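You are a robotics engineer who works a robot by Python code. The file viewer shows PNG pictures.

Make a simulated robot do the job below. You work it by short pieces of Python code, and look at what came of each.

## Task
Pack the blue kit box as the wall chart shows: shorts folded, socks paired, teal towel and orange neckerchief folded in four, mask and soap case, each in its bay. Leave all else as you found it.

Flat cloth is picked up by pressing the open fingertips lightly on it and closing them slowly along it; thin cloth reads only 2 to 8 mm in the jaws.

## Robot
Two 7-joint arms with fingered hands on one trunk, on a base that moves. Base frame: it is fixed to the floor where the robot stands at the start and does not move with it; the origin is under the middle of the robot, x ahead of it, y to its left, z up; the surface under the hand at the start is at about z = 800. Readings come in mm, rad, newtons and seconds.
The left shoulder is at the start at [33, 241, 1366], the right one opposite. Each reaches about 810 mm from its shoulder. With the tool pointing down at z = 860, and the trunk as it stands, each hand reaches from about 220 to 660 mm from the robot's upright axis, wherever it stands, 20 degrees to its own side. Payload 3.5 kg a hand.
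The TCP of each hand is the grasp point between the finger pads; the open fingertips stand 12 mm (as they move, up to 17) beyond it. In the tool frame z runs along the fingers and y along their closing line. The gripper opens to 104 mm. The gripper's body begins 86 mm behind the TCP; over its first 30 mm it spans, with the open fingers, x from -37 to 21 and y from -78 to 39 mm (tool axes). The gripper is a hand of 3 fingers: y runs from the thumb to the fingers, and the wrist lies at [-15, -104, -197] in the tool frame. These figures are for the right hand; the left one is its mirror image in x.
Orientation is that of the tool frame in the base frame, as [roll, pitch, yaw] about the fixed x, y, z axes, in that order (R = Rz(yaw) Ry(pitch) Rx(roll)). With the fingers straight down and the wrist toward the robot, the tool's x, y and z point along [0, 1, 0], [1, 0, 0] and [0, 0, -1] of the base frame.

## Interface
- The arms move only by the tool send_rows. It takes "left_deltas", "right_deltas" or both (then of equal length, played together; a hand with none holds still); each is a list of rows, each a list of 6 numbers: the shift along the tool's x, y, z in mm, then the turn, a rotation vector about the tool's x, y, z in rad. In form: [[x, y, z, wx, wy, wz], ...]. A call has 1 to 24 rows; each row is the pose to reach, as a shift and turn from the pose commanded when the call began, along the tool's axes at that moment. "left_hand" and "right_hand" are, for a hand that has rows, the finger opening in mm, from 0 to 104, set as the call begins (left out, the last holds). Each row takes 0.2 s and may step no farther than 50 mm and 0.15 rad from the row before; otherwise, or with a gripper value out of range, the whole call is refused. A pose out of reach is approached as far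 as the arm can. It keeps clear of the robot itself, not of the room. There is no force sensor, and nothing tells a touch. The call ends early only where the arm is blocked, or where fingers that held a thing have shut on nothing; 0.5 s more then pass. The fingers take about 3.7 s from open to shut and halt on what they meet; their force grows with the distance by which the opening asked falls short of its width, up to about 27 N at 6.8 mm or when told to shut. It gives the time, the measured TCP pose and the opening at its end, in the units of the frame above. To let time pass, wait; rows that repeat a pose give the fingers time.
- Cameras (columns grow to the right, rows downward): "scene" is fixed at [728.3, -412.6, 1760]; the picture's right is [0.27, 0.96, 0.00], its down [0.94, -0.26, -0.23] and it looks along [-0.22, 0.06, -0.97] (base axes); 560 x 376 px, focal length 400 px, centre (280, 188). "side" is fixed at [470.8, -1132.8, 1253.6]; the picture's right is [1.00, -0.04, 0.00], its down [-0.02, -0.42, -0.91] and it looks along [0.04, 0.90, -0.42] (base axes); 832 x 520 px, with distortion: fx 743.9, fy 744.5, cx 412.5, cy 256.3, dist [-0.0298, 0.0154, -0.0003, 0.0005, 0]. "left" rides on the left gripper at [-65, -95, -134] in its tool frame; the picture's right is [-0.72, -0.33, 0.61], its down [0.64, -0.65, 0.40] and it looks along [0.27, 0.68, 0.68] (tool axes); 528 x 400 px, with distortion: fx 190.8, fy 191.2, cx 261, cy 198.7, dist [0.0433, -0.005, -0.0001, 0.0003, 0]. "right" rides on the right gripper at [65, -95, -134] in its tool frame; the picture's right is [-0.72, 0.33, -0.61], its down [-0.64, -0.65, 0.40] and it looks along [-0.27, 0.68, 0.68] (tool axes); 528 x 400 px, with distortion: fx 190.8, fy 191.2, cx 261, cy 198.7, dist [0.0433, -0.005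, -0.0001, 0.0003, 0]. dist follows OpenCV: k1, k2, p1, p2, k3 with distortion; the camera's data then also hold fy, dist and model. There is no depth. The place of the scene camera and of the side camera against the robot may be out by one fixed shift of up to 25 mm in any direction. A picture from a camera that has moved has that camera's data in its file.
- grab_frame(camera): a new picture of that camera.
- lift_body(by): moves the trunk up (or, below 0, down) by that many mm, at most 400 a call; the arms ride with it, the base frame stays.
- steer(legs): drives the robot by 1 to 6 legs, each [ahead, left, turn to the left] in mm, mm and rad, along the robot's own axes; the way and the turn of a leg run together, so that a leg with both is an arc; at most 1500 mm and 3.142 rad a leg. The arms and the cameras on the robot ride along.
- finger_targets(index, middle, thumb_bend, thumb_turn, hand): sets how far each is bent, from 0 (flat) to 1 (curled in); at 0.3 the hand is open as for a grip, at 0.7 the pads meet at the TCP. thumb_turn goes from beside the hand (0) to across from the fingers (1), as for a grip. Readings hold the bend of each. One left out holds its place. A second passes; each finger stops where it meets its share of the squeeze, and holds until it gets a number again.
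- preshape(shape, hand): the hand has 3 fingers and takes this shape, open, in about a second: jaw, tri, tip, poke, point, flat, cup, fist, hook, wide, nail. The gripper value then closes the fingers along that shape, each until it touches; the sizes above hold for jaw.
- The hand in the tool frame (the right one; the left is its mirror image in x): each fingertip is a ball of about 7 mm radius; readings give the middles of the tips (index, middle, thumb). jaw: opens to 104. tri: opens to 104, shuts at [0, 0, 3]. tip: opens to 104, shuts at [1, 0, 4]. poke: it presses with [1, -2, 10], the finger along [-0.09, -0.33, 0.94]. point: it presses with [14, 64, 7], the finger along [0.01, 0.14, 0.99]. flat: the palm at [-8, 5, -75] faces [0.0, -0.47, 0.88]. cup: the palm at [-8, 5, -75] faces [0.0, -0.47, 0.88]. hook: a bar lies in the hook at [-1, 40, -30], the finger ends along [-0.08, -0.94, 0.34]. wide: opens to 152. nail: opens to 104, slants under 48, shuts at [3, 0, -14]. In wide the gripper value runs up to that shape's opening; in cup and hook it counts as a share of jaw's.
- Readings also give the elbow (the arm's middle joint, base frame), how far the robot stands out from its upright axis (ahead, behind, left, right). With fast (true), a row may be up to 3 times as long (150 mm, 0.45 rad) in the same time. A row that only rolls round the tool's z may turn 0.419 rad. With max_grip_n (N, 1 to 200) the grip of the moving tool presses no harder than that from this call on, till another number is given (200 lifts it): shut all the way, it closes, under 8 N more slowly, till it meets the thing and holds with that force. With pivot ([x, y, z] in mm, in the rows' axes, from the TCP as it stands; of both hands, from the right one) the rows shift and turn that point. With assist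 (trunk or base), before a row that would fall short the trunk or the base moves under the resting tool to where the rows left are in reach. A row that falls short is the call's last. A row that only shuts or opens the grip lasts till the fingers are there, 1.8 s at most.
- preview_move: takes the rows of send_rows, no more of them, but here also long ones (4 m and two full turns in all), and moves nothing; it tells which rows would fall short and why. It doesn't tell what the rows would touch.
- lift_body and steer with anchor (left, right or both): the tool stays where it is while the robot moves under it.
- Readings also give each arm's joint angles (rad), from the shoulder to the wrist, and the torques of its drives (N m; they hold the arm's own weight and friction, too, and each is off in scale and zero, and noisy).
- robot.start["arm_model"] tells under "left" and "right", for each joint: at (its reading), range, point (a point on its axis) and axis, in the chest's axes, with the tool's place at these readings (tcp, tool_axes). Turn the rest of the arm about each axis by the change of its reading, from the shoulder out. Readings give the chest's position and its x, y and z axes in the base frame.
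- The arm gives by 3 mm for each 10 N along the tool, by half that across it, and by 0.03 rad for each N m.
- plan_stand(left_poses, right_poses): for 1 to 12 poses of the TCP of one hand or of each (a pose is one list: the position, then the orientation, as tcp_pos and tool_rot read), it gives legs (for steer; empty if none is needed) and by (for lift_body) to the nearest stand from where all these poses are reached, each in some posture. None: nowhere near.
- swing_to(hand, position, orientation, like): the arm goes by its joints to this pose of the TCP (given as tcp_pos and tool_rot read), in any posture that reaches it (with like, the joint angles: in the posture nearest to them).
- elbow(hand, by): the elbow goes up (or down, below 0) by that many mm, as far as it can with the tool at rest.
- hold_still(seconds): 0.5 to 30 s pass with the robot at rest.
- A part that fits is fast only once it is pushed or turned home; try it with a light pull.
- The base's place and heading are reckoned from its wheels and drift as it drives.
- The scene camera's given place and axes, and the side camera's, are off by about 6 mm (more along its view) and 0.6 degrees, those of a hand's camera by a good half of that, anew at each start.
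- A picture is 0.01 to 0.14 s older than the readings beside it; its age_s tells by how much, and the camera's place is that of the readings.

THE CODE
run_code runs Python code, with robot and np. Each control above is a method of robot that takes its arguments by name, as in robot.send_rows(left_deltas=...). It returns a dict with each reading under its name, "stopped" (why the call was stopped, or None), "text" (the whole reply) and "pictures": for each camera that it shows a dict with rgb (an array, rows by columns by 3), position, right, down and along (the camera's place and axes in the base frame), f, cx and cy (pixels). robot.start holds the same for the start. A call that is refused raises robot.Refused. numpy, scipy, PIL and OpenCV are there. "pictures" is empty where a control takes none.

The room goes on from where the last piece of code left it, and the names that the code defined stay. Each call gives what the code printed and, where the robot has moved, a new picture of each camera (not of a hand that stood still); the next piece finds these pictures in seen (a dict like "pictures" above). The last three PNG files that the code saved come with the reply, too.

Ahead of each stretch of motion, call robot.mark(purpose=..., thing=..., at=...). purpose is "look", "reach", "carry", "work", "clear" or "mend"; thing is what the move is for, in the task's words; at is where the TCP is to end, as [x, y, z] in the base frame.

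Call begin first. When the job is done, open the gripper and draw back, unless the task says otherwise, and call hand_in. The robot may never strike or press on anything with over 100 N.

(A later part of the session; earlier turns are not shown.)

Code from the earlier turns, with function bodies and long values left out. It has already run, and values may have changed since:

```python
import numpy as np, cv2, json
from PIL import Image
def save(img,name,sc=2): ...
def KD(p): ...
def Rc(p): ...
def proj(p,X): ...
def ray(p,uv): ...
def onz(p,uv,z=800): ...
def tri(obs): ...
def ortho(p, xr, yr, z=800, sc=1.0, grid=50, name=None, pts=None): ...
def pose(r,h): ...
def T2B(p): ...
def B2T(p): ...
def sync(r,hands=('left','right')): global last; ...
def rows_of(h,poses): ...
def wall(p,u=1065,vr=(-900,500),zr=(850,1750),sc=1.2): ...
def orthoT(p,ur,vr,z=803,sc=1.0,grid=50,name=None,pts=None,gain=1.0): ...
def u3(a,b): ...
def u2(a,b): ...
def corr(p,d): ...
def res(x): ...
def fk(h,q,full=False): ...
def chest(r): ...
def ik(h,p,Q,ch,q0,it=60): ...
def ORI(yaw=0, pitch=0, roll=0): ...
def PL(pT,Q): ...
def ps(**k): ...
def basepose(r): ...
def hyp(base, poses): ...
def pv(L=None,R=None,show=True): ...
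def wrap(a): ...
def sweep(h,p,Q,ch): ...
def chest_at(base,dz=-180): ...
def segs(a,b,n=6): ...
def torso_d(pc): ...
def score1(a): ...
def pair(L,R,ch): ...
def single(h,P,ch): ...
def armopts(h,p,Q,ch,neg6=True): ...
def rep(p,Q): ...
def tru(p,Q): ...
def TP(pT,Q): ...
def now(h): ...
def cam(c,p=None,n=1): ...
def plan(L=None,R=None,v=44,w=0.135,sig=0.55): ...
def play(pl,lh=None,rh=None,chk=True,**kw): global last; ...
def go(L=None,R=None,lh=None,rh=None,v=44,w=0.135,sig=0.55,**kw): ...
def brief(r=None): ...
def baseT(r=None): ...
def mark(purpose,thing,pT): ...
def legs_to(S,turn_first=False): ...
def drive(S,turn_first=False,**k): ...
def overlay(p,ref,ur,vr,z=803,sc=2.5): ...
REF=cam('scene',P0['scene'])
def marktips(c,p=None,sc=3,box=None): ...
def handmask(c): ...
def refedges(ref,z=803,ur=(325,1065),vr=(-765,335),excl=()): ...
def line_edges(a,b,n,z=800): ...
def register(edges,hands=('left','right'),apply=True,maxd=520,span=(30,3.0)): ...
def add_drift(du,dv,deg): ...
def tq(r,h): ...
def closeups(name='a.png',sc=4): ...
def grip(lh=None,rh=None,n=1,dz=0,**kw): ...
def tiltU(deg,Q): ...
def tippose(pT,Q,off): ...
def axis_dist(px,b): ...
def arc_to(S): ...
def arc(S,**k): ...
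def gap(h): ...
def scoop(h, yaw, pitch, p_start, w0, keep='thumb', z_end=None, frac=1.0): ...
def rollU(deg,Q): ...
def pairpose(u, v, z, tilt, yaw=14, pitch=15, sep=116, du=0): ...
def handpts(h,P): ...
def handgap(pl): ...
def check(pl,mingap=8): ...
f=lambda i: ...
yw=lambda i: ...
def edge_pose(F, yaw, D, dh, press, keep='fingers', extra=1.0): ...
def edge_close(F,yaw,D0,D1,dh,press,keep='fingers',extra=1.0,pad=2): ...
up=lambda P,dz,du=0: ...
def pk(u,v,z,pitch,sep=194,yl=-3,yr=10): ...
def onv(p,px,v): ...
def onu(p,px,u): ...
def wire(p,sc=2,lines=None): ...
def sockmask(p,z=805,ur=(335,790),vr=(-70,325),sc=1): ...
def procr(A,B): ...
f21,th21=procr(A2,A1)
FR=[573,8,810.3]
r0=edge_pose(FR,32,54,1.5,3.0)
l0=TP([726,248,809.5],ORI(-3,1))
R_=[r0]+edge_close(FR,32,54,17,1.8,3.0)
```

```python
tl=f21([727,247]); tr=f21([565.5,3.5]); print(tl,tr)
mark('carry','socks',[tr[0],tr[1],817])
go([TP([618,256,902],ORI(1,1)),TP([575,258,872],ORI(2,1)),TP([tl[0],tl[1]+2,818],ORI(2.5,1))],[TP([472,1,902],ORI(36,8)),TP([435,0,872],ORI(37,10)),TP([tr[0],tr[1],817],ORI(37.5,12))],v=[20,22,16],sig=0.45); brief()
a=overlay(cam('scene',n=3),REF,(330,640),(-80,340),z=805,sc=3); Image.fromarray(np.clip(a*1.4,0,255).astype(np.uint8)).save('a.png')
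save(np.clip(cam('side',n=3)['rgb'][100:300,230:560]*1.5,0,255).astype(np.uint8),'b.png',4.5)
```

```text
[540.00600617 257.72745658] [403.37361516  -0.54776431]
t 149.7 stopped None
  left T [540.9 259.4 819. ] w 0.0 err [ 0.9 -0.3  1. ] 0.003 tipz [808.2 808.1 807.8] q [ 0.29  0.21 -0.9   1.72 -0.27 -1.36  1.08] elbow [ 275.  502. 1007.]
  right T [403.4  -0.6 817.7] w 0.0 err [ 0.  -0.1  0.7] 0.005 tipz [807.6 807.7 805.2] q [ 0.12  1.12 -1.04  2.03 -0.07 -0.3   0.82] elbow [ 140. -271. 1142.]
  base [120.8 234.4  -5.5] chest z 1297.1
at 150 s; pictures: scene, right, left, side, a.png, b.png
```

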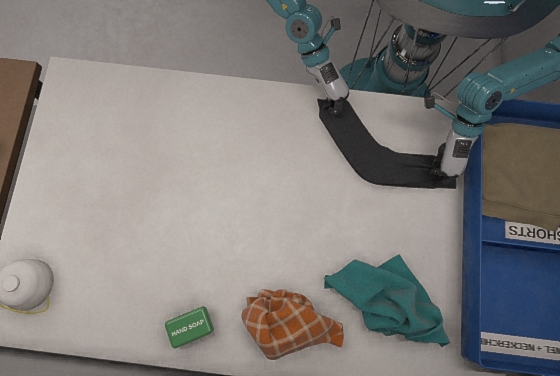

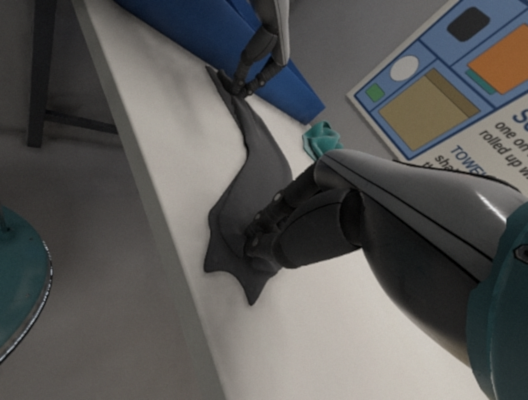

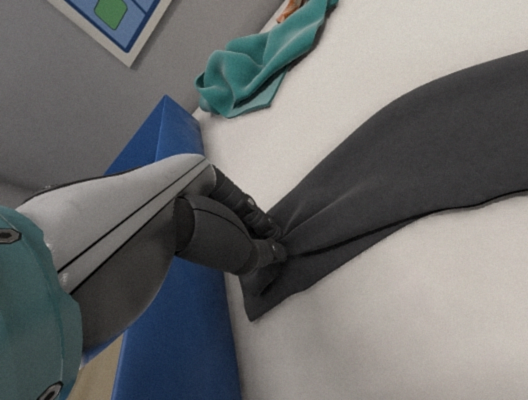

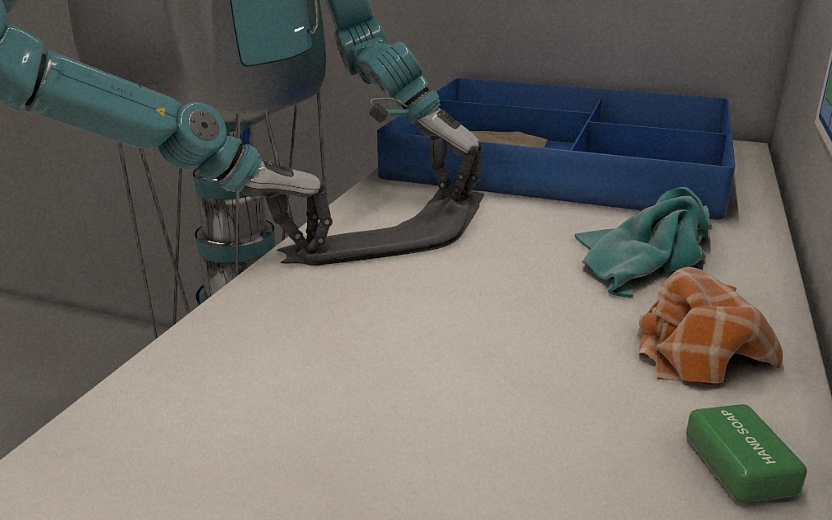

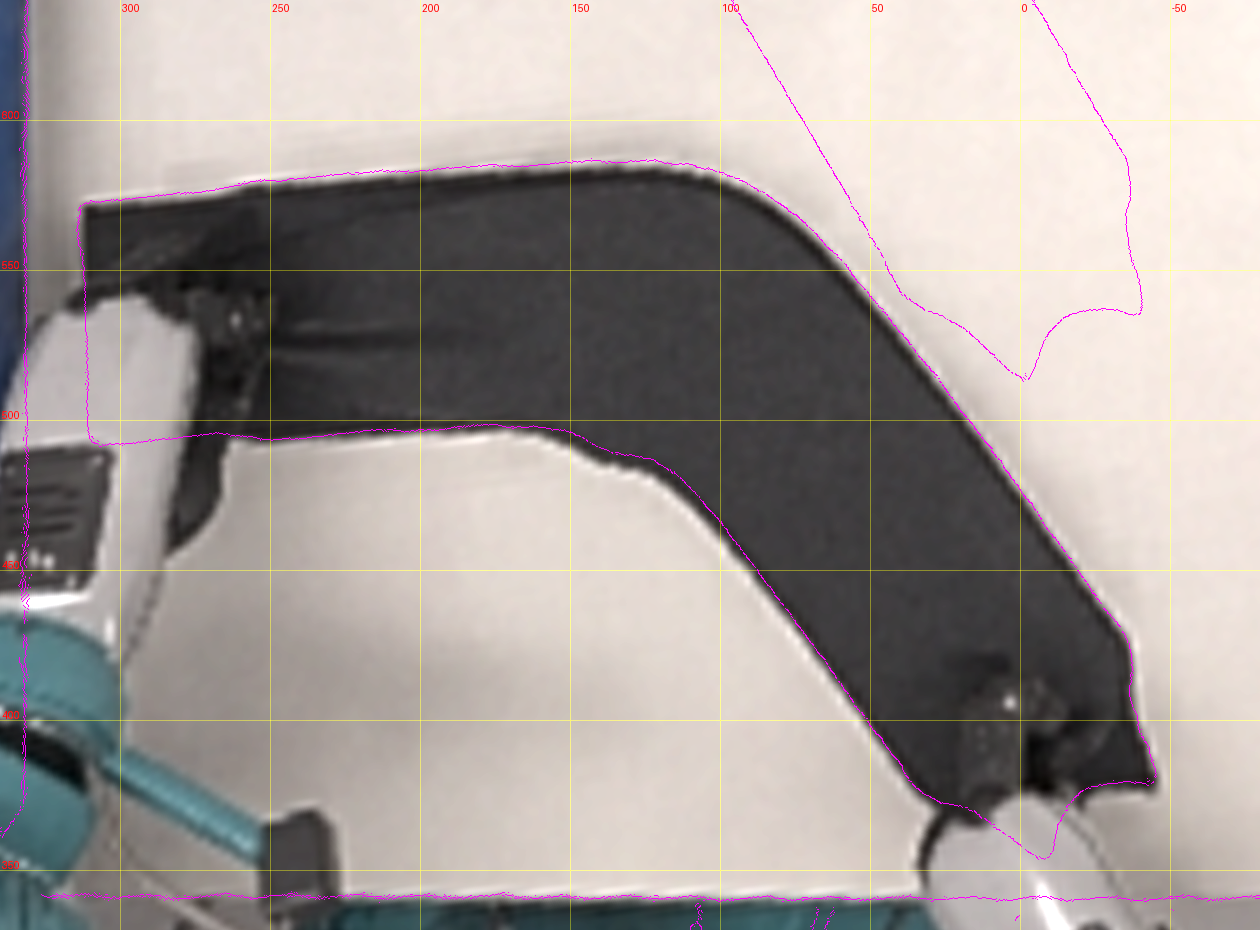

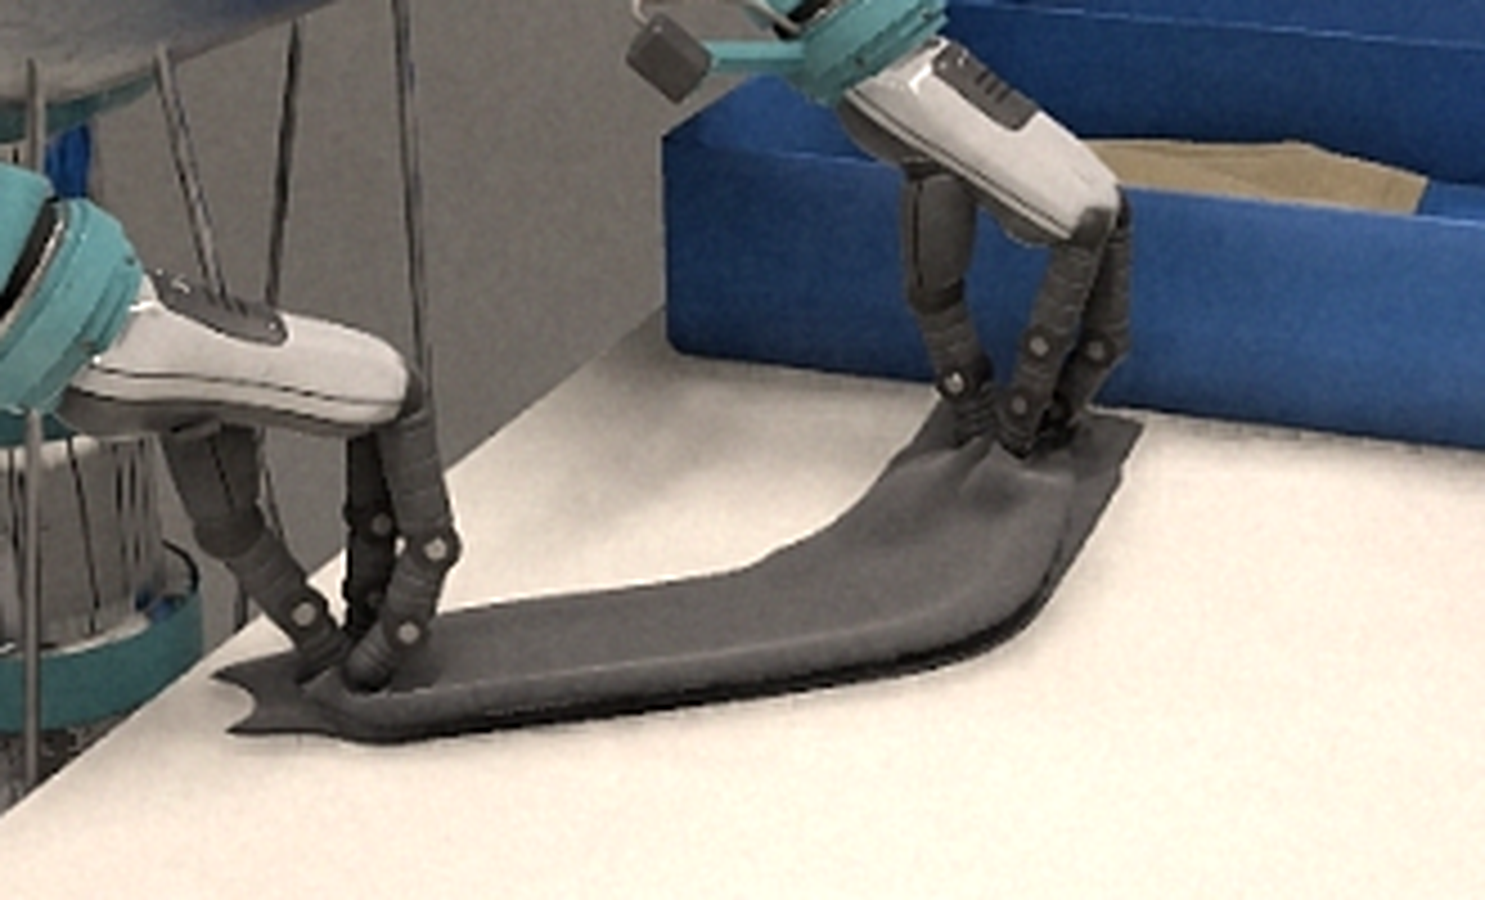

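```python
dF=np.array([np.cos(np.radians(38)),np.sin(np.radians(38))]); T0=np.array([374.,-23.])
def sF(s_,z,lat=0): return np.r_[T0+dF*s_+lat*np.array([-dF[1],dF[0]]),z]
n=8
Lr=[TP([540,260,816.5],ORI(2.5,1))]*n
Rr=[TP(sF(37-22*(i+1)/n,818+8*(i+1)/n),ORI(38,12-6*(i+1)/n)) for i in range(n)]
mark('clear','socks',[560,270,900])
play({'left':Lr,'right':Rr},lh=44,rh=34)
go(L=[TP([540,260,850],ORI(2.5,1)),TP([570,290,950],ORI(-5,5))],v=[24,36]); brief()
a=np.array(orthoT(cam('right',n=3),(330,480),(-80,80),z=805,sc=5,grid=25,gain=1.5)); Image.fromarray(a).save('a.png')
save(np.clip(cam('side',n=3)['rgb'][100:300,230:560]*1.5,0,255).astype(np.uint8),'b.png',4.5)
```

```text
t 153.5 stopped None
  left T [569.6 290.4 950.2] w 44.8 err [-0.4  0.4  0.2] 0.005 tipz [942.  941.3 938. ] q [ 0.43  0.34 -0.78  2.09 -0.03 -1.6   0.85] elbow [ 319.  539. 1030.]
  right T [385.7 -13.5 825.9] w 33.9 err [-0.1  0.2 -0.1] 0.002 tipz [816.7 816.8 812.9] q [ 0.24  1.2  -1.16  2.11  0.09 -0.4   0.74] elbow [ 150. -284. 1165.]
  base [120.7 234.4  -5.5] chest z 1296.3
at 154 s; pictures: scene, right, left, side, a.png, b.png
```

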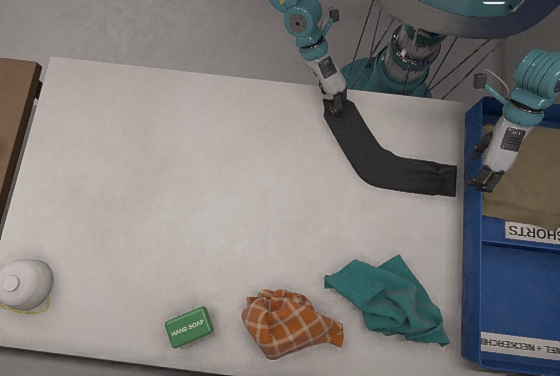

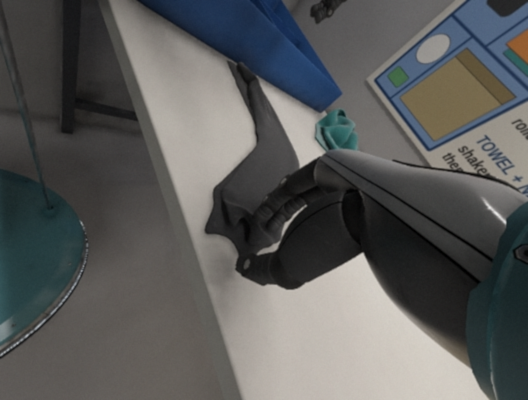

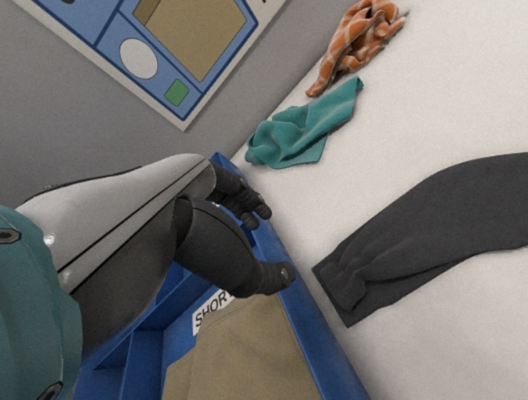

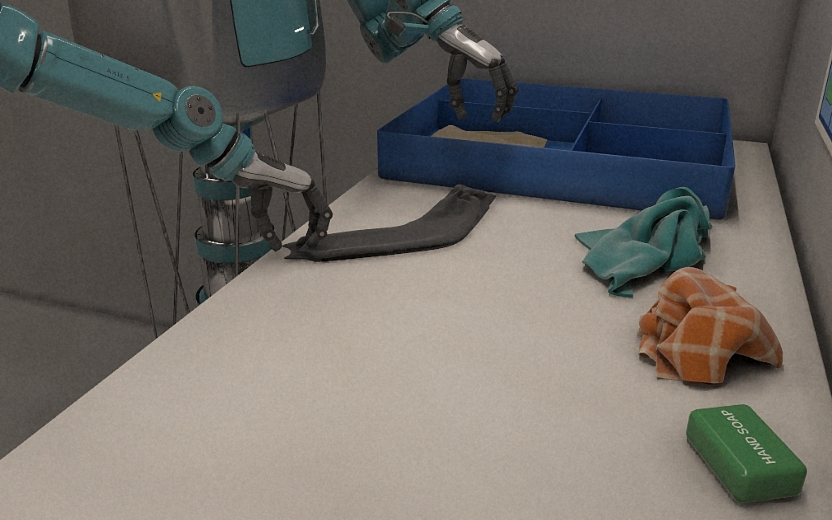

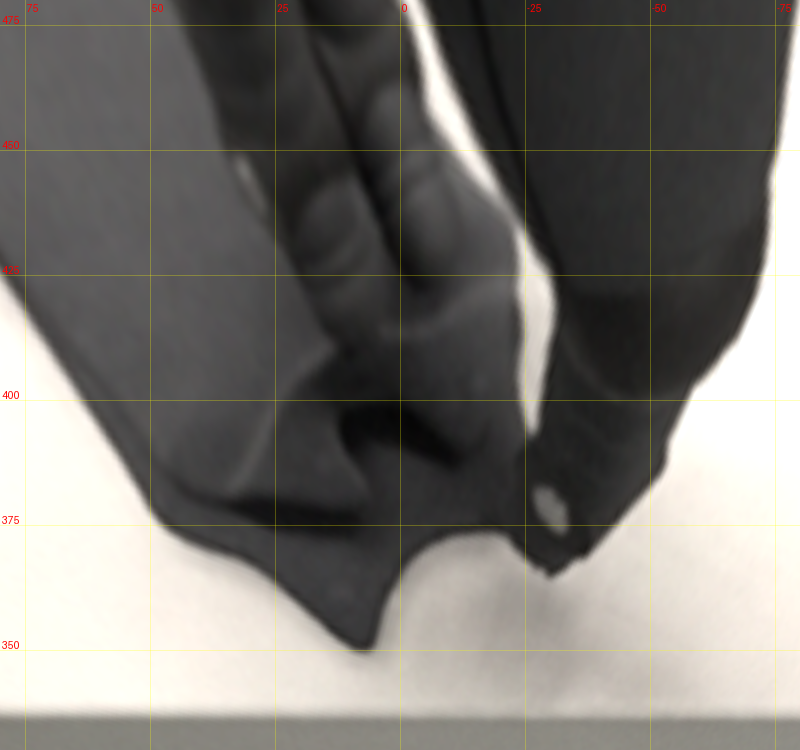

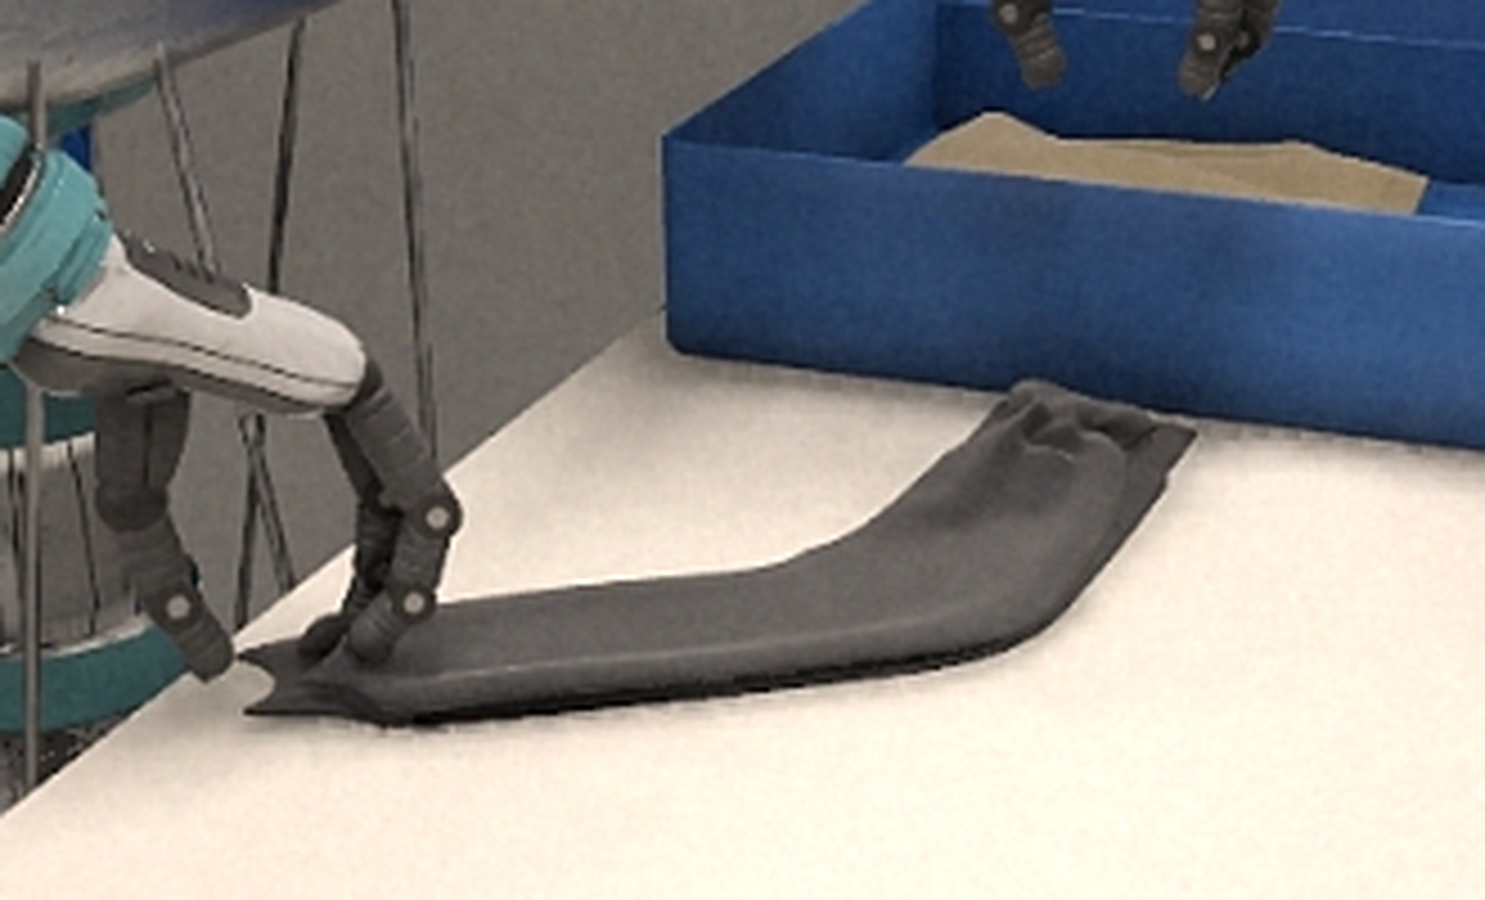

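```python
yF=34; dF=np.array([np.cos(np.radians(yF)),np.sin(np.radians(yF))]); T0=np.array([373.,-10.])
FR=sF(45,812)
r0=edge_pose(FR,yF,57,3.3,3.0)
mark('reach','socks',sF(17,812))
pl=plan(R=[up(r0,14),r0],v=[10,8],sig=0.4); play(pl,rh=43); brief()
mark('work','socks',sF(36,812))
play({'right':edge_close(FR,yF,57,18,3.5,3.0)},rh=0); brief(); print(gap('right'))
save(np.clip(cam('right',n=2)['rgb'][130:330,150:380]*1.5,0,255).astype(np.uint8),'a.png',4)
```

```text
t 154.6 stopped None
  left T [569.5 290.2 950.1] w 44.8 err [-0.5  0.2  0.1] 0.005 tipz [941.9 941.2 937.9] q [ 0.43  0.34 -0.78  2.09 -0.04 -1.6   0.85] elbow [ 319.  539. 1030.]
  right T [386.8  -0.3 814. ] w 41.6 err [0.2 0.6 3.4] 0.003 tipz [805.7 805.4 801.8] q [ 0.2   1.12 -1.13  2.1   0.04 -0.51  0.79] elbow [ 149. -272. 1143.]
  base [120.7 234.4  -5.5] chest z 1296.4
t 157.1 stopped None
  left T [569.5 290.2 949.9] w 44.8 err [-0.5  0.2 -0.1] 0.005 tipz [941.7 941.  937.7] q [ 0.43  0.34 -0.78  2.09 -0.04 -1.6   0.85] elbow [ 318.  538. 1031.]
  right T [402.5  10.8 814.6] w 0.0 err [0.1 1.  3.8] 0.003 tipz [803.6 804.4 802.2] q [ 0.09  1.08 -1.03  2.04 -0.18 -0.37  0.93] elbow [ 137. -265. 1131.]
  base [120.8 234.4  -5.5] chest z 1297.2
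[-0.3  3.4 11.7 13. ]
at 157 s; pictures: scene, right, side, a.png
```

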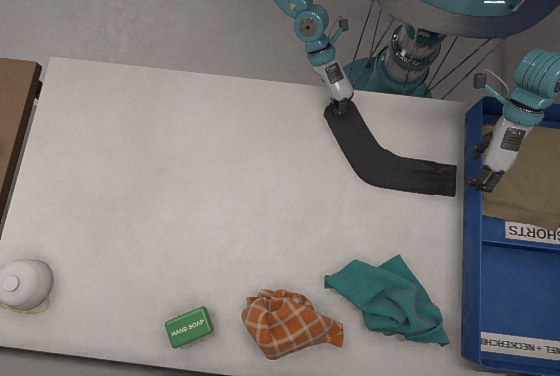

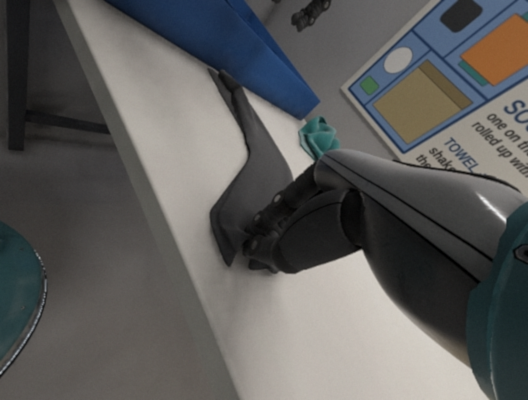

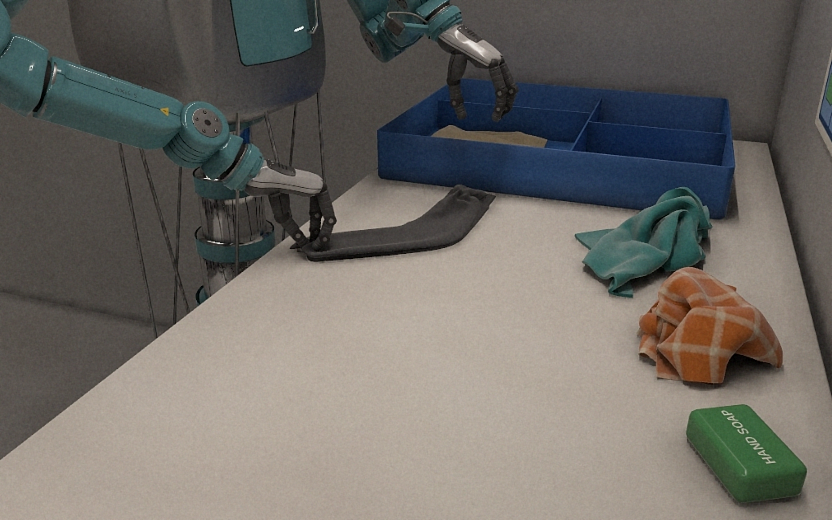

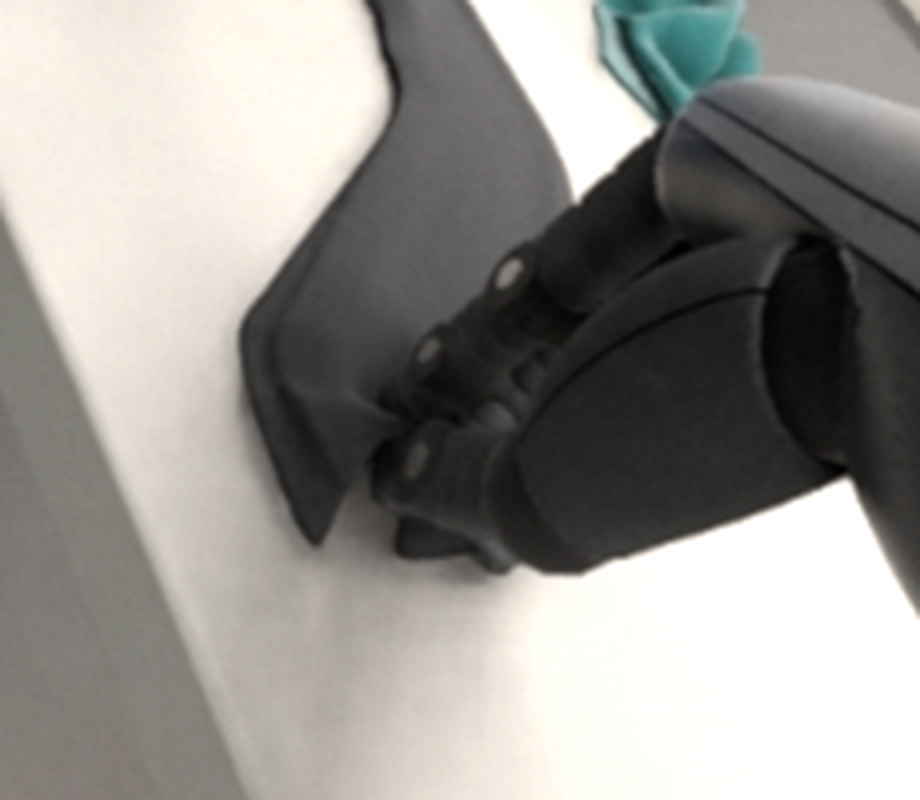

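```python
mark('work','socks',sF(68,858))
go(R=[TP(sF(42,835),ORI(yF,0)),TP(sF(66,858),ORI(yF,-20))],v=14,w=0.09,sig=0.45); brief(); print(gap('right'))
def sideview(box,name='b.png',sc=4.5,g=1.5,n=3):
    x0,y0,x1,y1=box; save(np.clip(cam('side',n=n)['rgb'][y0:y1,x0:x1]*g,0,255).astype(np.uint8),name,sc)
sideview((240,130,520,300),sc=5.5)
save(np.clip(cam('right',n=2)['rgb'][130:360,130:380]*1.5,0,255).astype(np.uint8),'a.png',4)
```

```text
t 159.3 stopped None
  left T [569.8 290.  949.9] w 44.8 err [-0.2 -0.  -0.1] 0.005 tipz [941.7 941.  937.7] q [ 0.43  0.34 -0.78  2.09 -0.04 -1.6   0.85] elbow [ 318.  538. 1031.]
  right T [427.5  26.9 858.6] w 0.0 err [-0.3 -0.   0.6] 0.006 tipz [847.1 847.5 852.3] q [ 0.73  0.86 -1.3   2.07  0.72 -1.2   0.52] elbow [ 262. -234. 1130.]
  base [120.7 234.4  -5.5] chest z 1297.2
[-0.6  2.8 12.2 12. ]
at 159 s; pictures: scene, right, side, b.png, a.png
```

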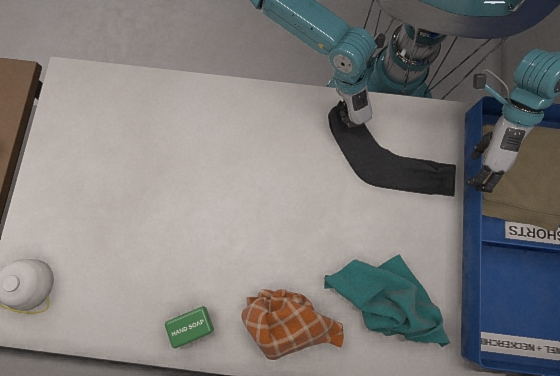

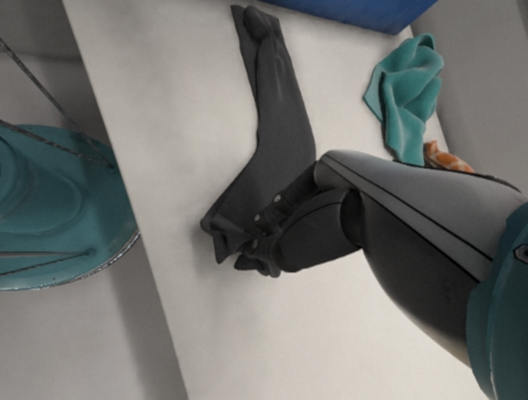

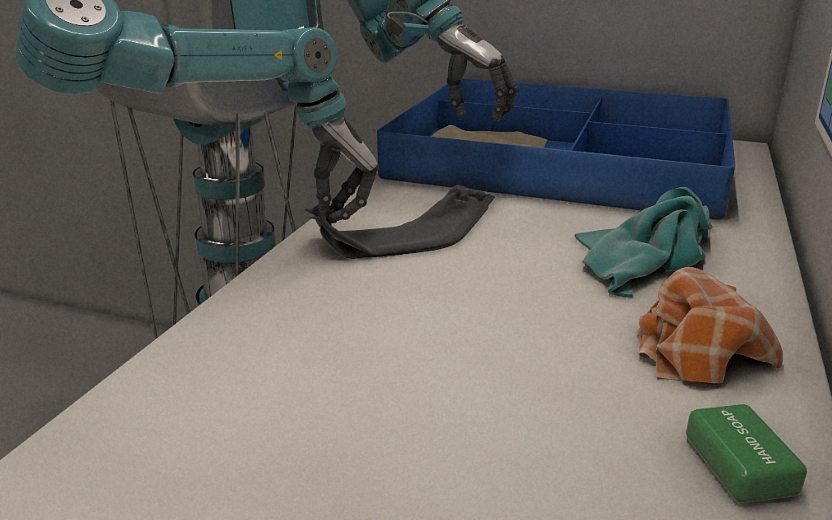

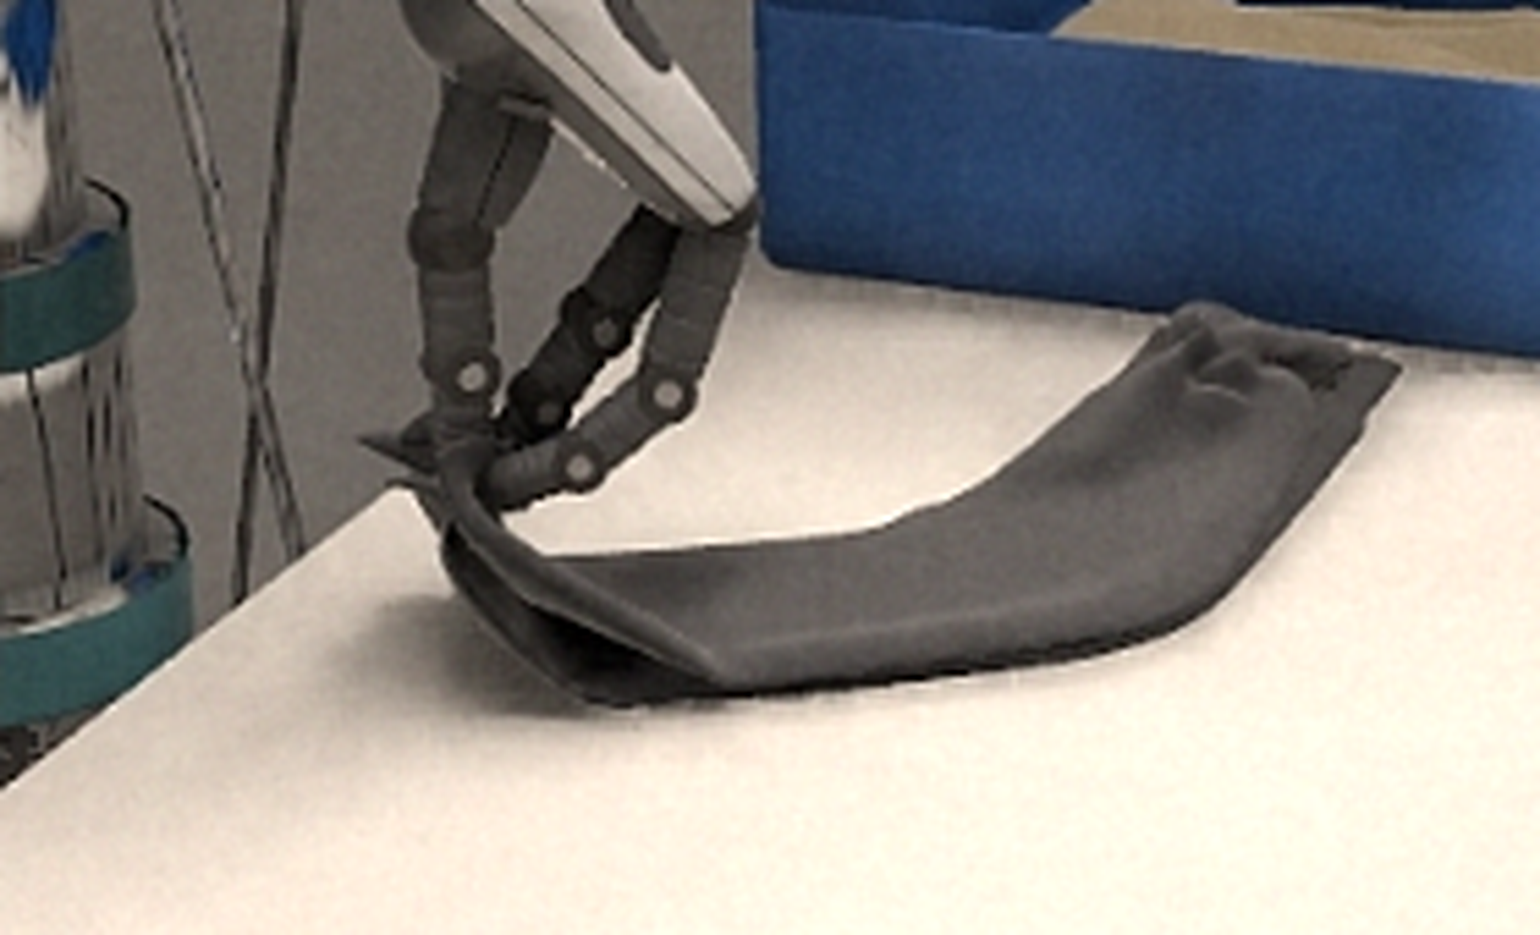

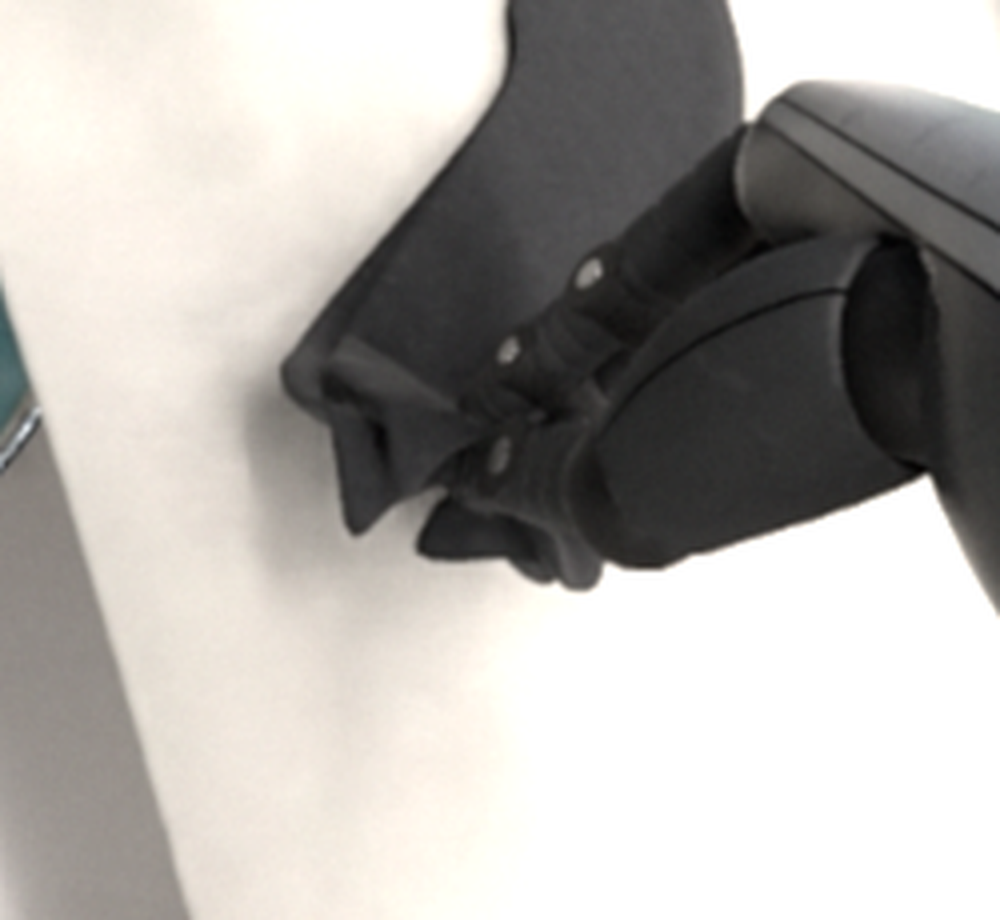

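```python
mark('work','socks',sF(128,832))
for pt in(-52,-46,-40):
    pl=plan(R=[TP(sF(105,858),ORI(yF,-38)),TP(sF(130,834),ORI(yF,pt))],v=14,w=0.09,sig=0.45)
    if check(pl): break
print(pt); play(pl); brief(); print(gap('right'))
sideview((260,130,540,300),sc=5.5)
save(np.clip(cam('right',n=2)['rgb'][100:360,100:380]*1.5,0,255).astype(np.uint8),'a.png',4)
```

```text
-52
t 161.3 stopped None
  left T [569.7 290.1 949.9] w 44.8 err [-0.3  0.1 -0.1] 0.005 tipz [941.7 941.  937.7] q [ 0.43  0.34 -0.78  2.09 -0.04 -1.6   0.85] elbow [ 318.  538. 1031.]
  right T [480.5  62.6 834.5] w 0.0 err [-0.2 -0.1  0.5] 0.005 tipz [823.6 824.  833.9] q [ 0.96  0.27 -1.37  1.22  1.03 -1.61  0.26] elbow [ 372.  -86. 1114.]
  base [120.7 234.4  -5.5] chest z 1297.2
[-0.6  2.8 12.2 12. ]
at 161 s; pictures: scene, right, side, b.png, a.png
```

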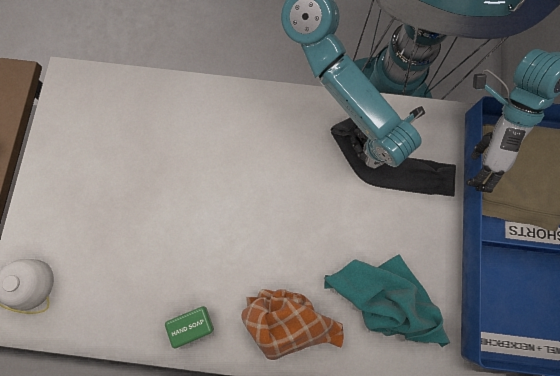

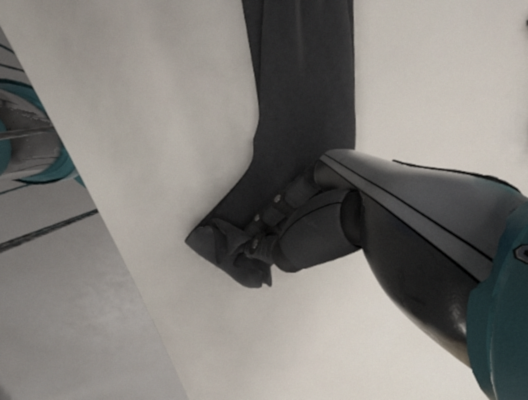

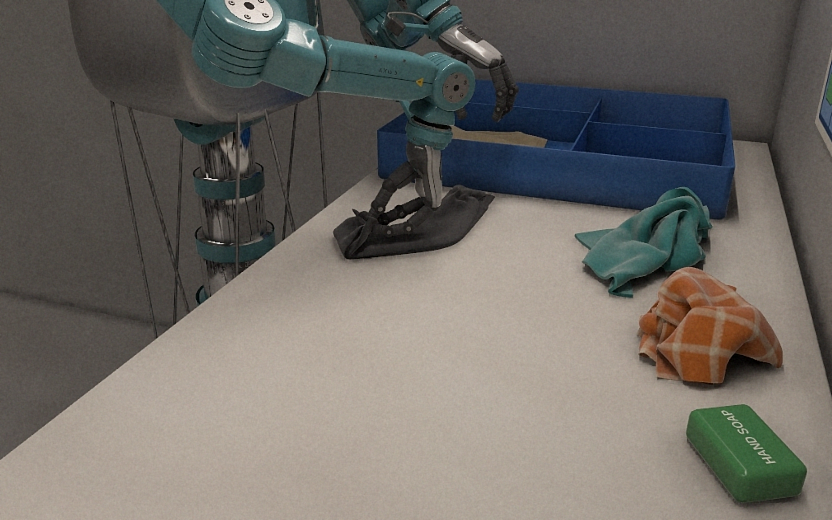

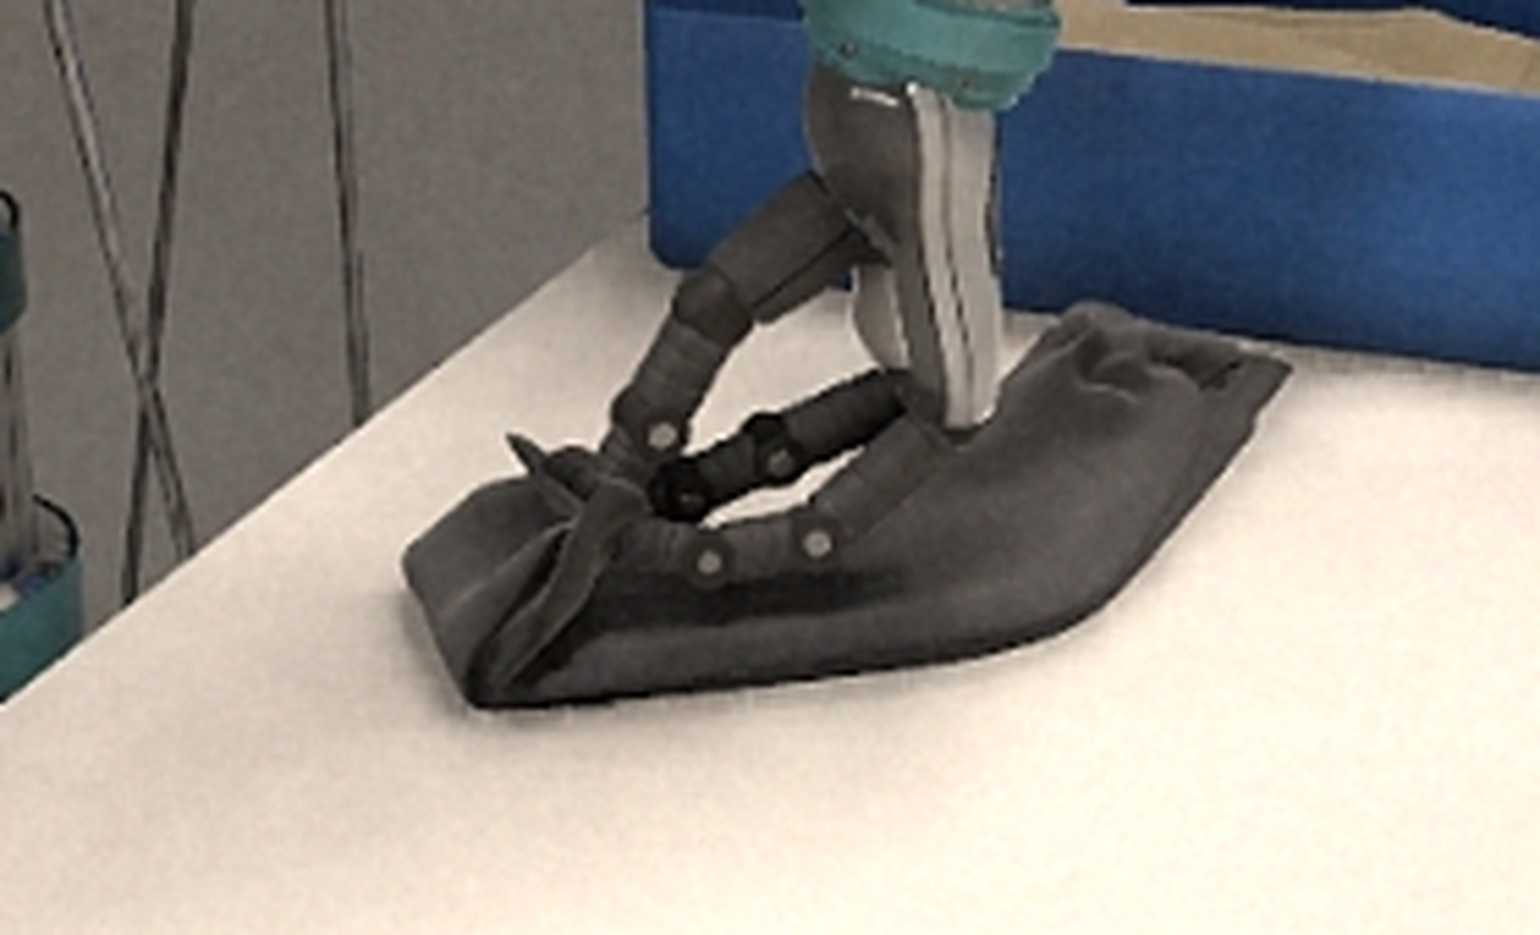

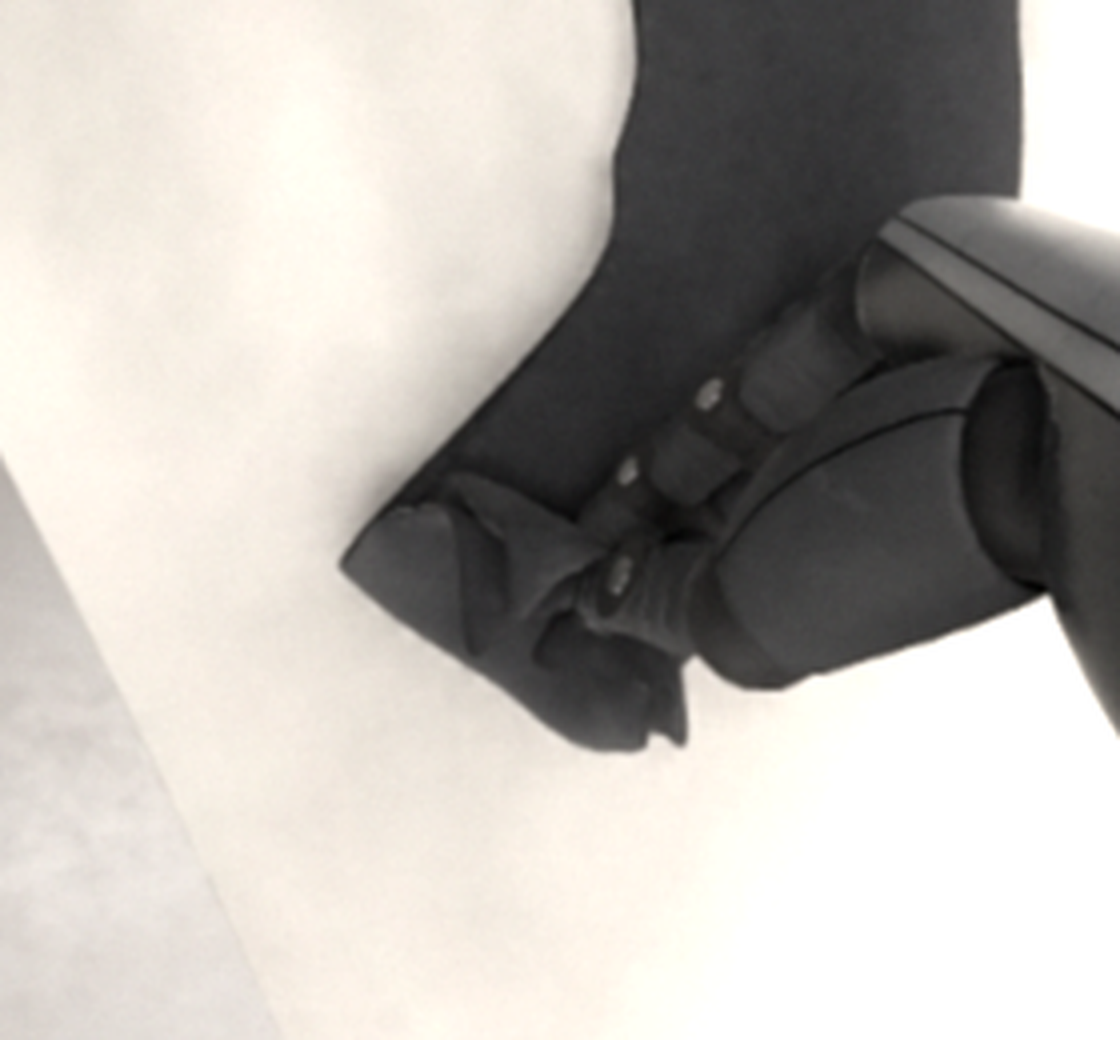

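```python
mark('work','socks',sF(142,823))
go(R=[TP(sF(142,823),ORI(yF,-52))],v=10,sig=0.4)
mark('clear','socks',sF(150,880))
play({'right':[TP(sF(142,823+1.6*(i+1)),ORI(yF,-52+i)) for i in range(4)]},rh=18)
go(R=[TP(sF(168,838),ORI(yF,-45)),TP(sF(160,880),ORI(yF,-25)),TP(sF(125,895),ORI(yF,0))],v=[14,22,26],w=0.12,sig=0.45,rh=50); brief()
sideview((260,130,540,300),sc=5.5)
save(np.clip(cam('right',n=2)['rgb'][100:400,50:380]*1.5,0,255).astype(np.uint8),'a.png',3.5)
```

```text
t 166.1 stopped None
  left T [569.7 290.2 949.8] w 44.8 err [-0.3  0.2 -0.2] 0.005 tipz [941.6 940.9 937.6] q [ 0.43  0.34 -0.78  2.09 -0.04 -1.6   0.85] elbow [ 319.  539. 1030.]
  right T [476.7  60.  895.2] w 51.2 err [0.  0.1 0.2] 0.004 tipz [884.6 884.4 884.4] q [ 0.66  0.91 -1.22  2.15  0.51 -0.94  0.6 ] elbow [ 245. -243. 1130.]
  base [120.8 234.4  -5.5] chest z 1296.3
at 166 s; pictures: scene, right, side, b.png, a.png
```

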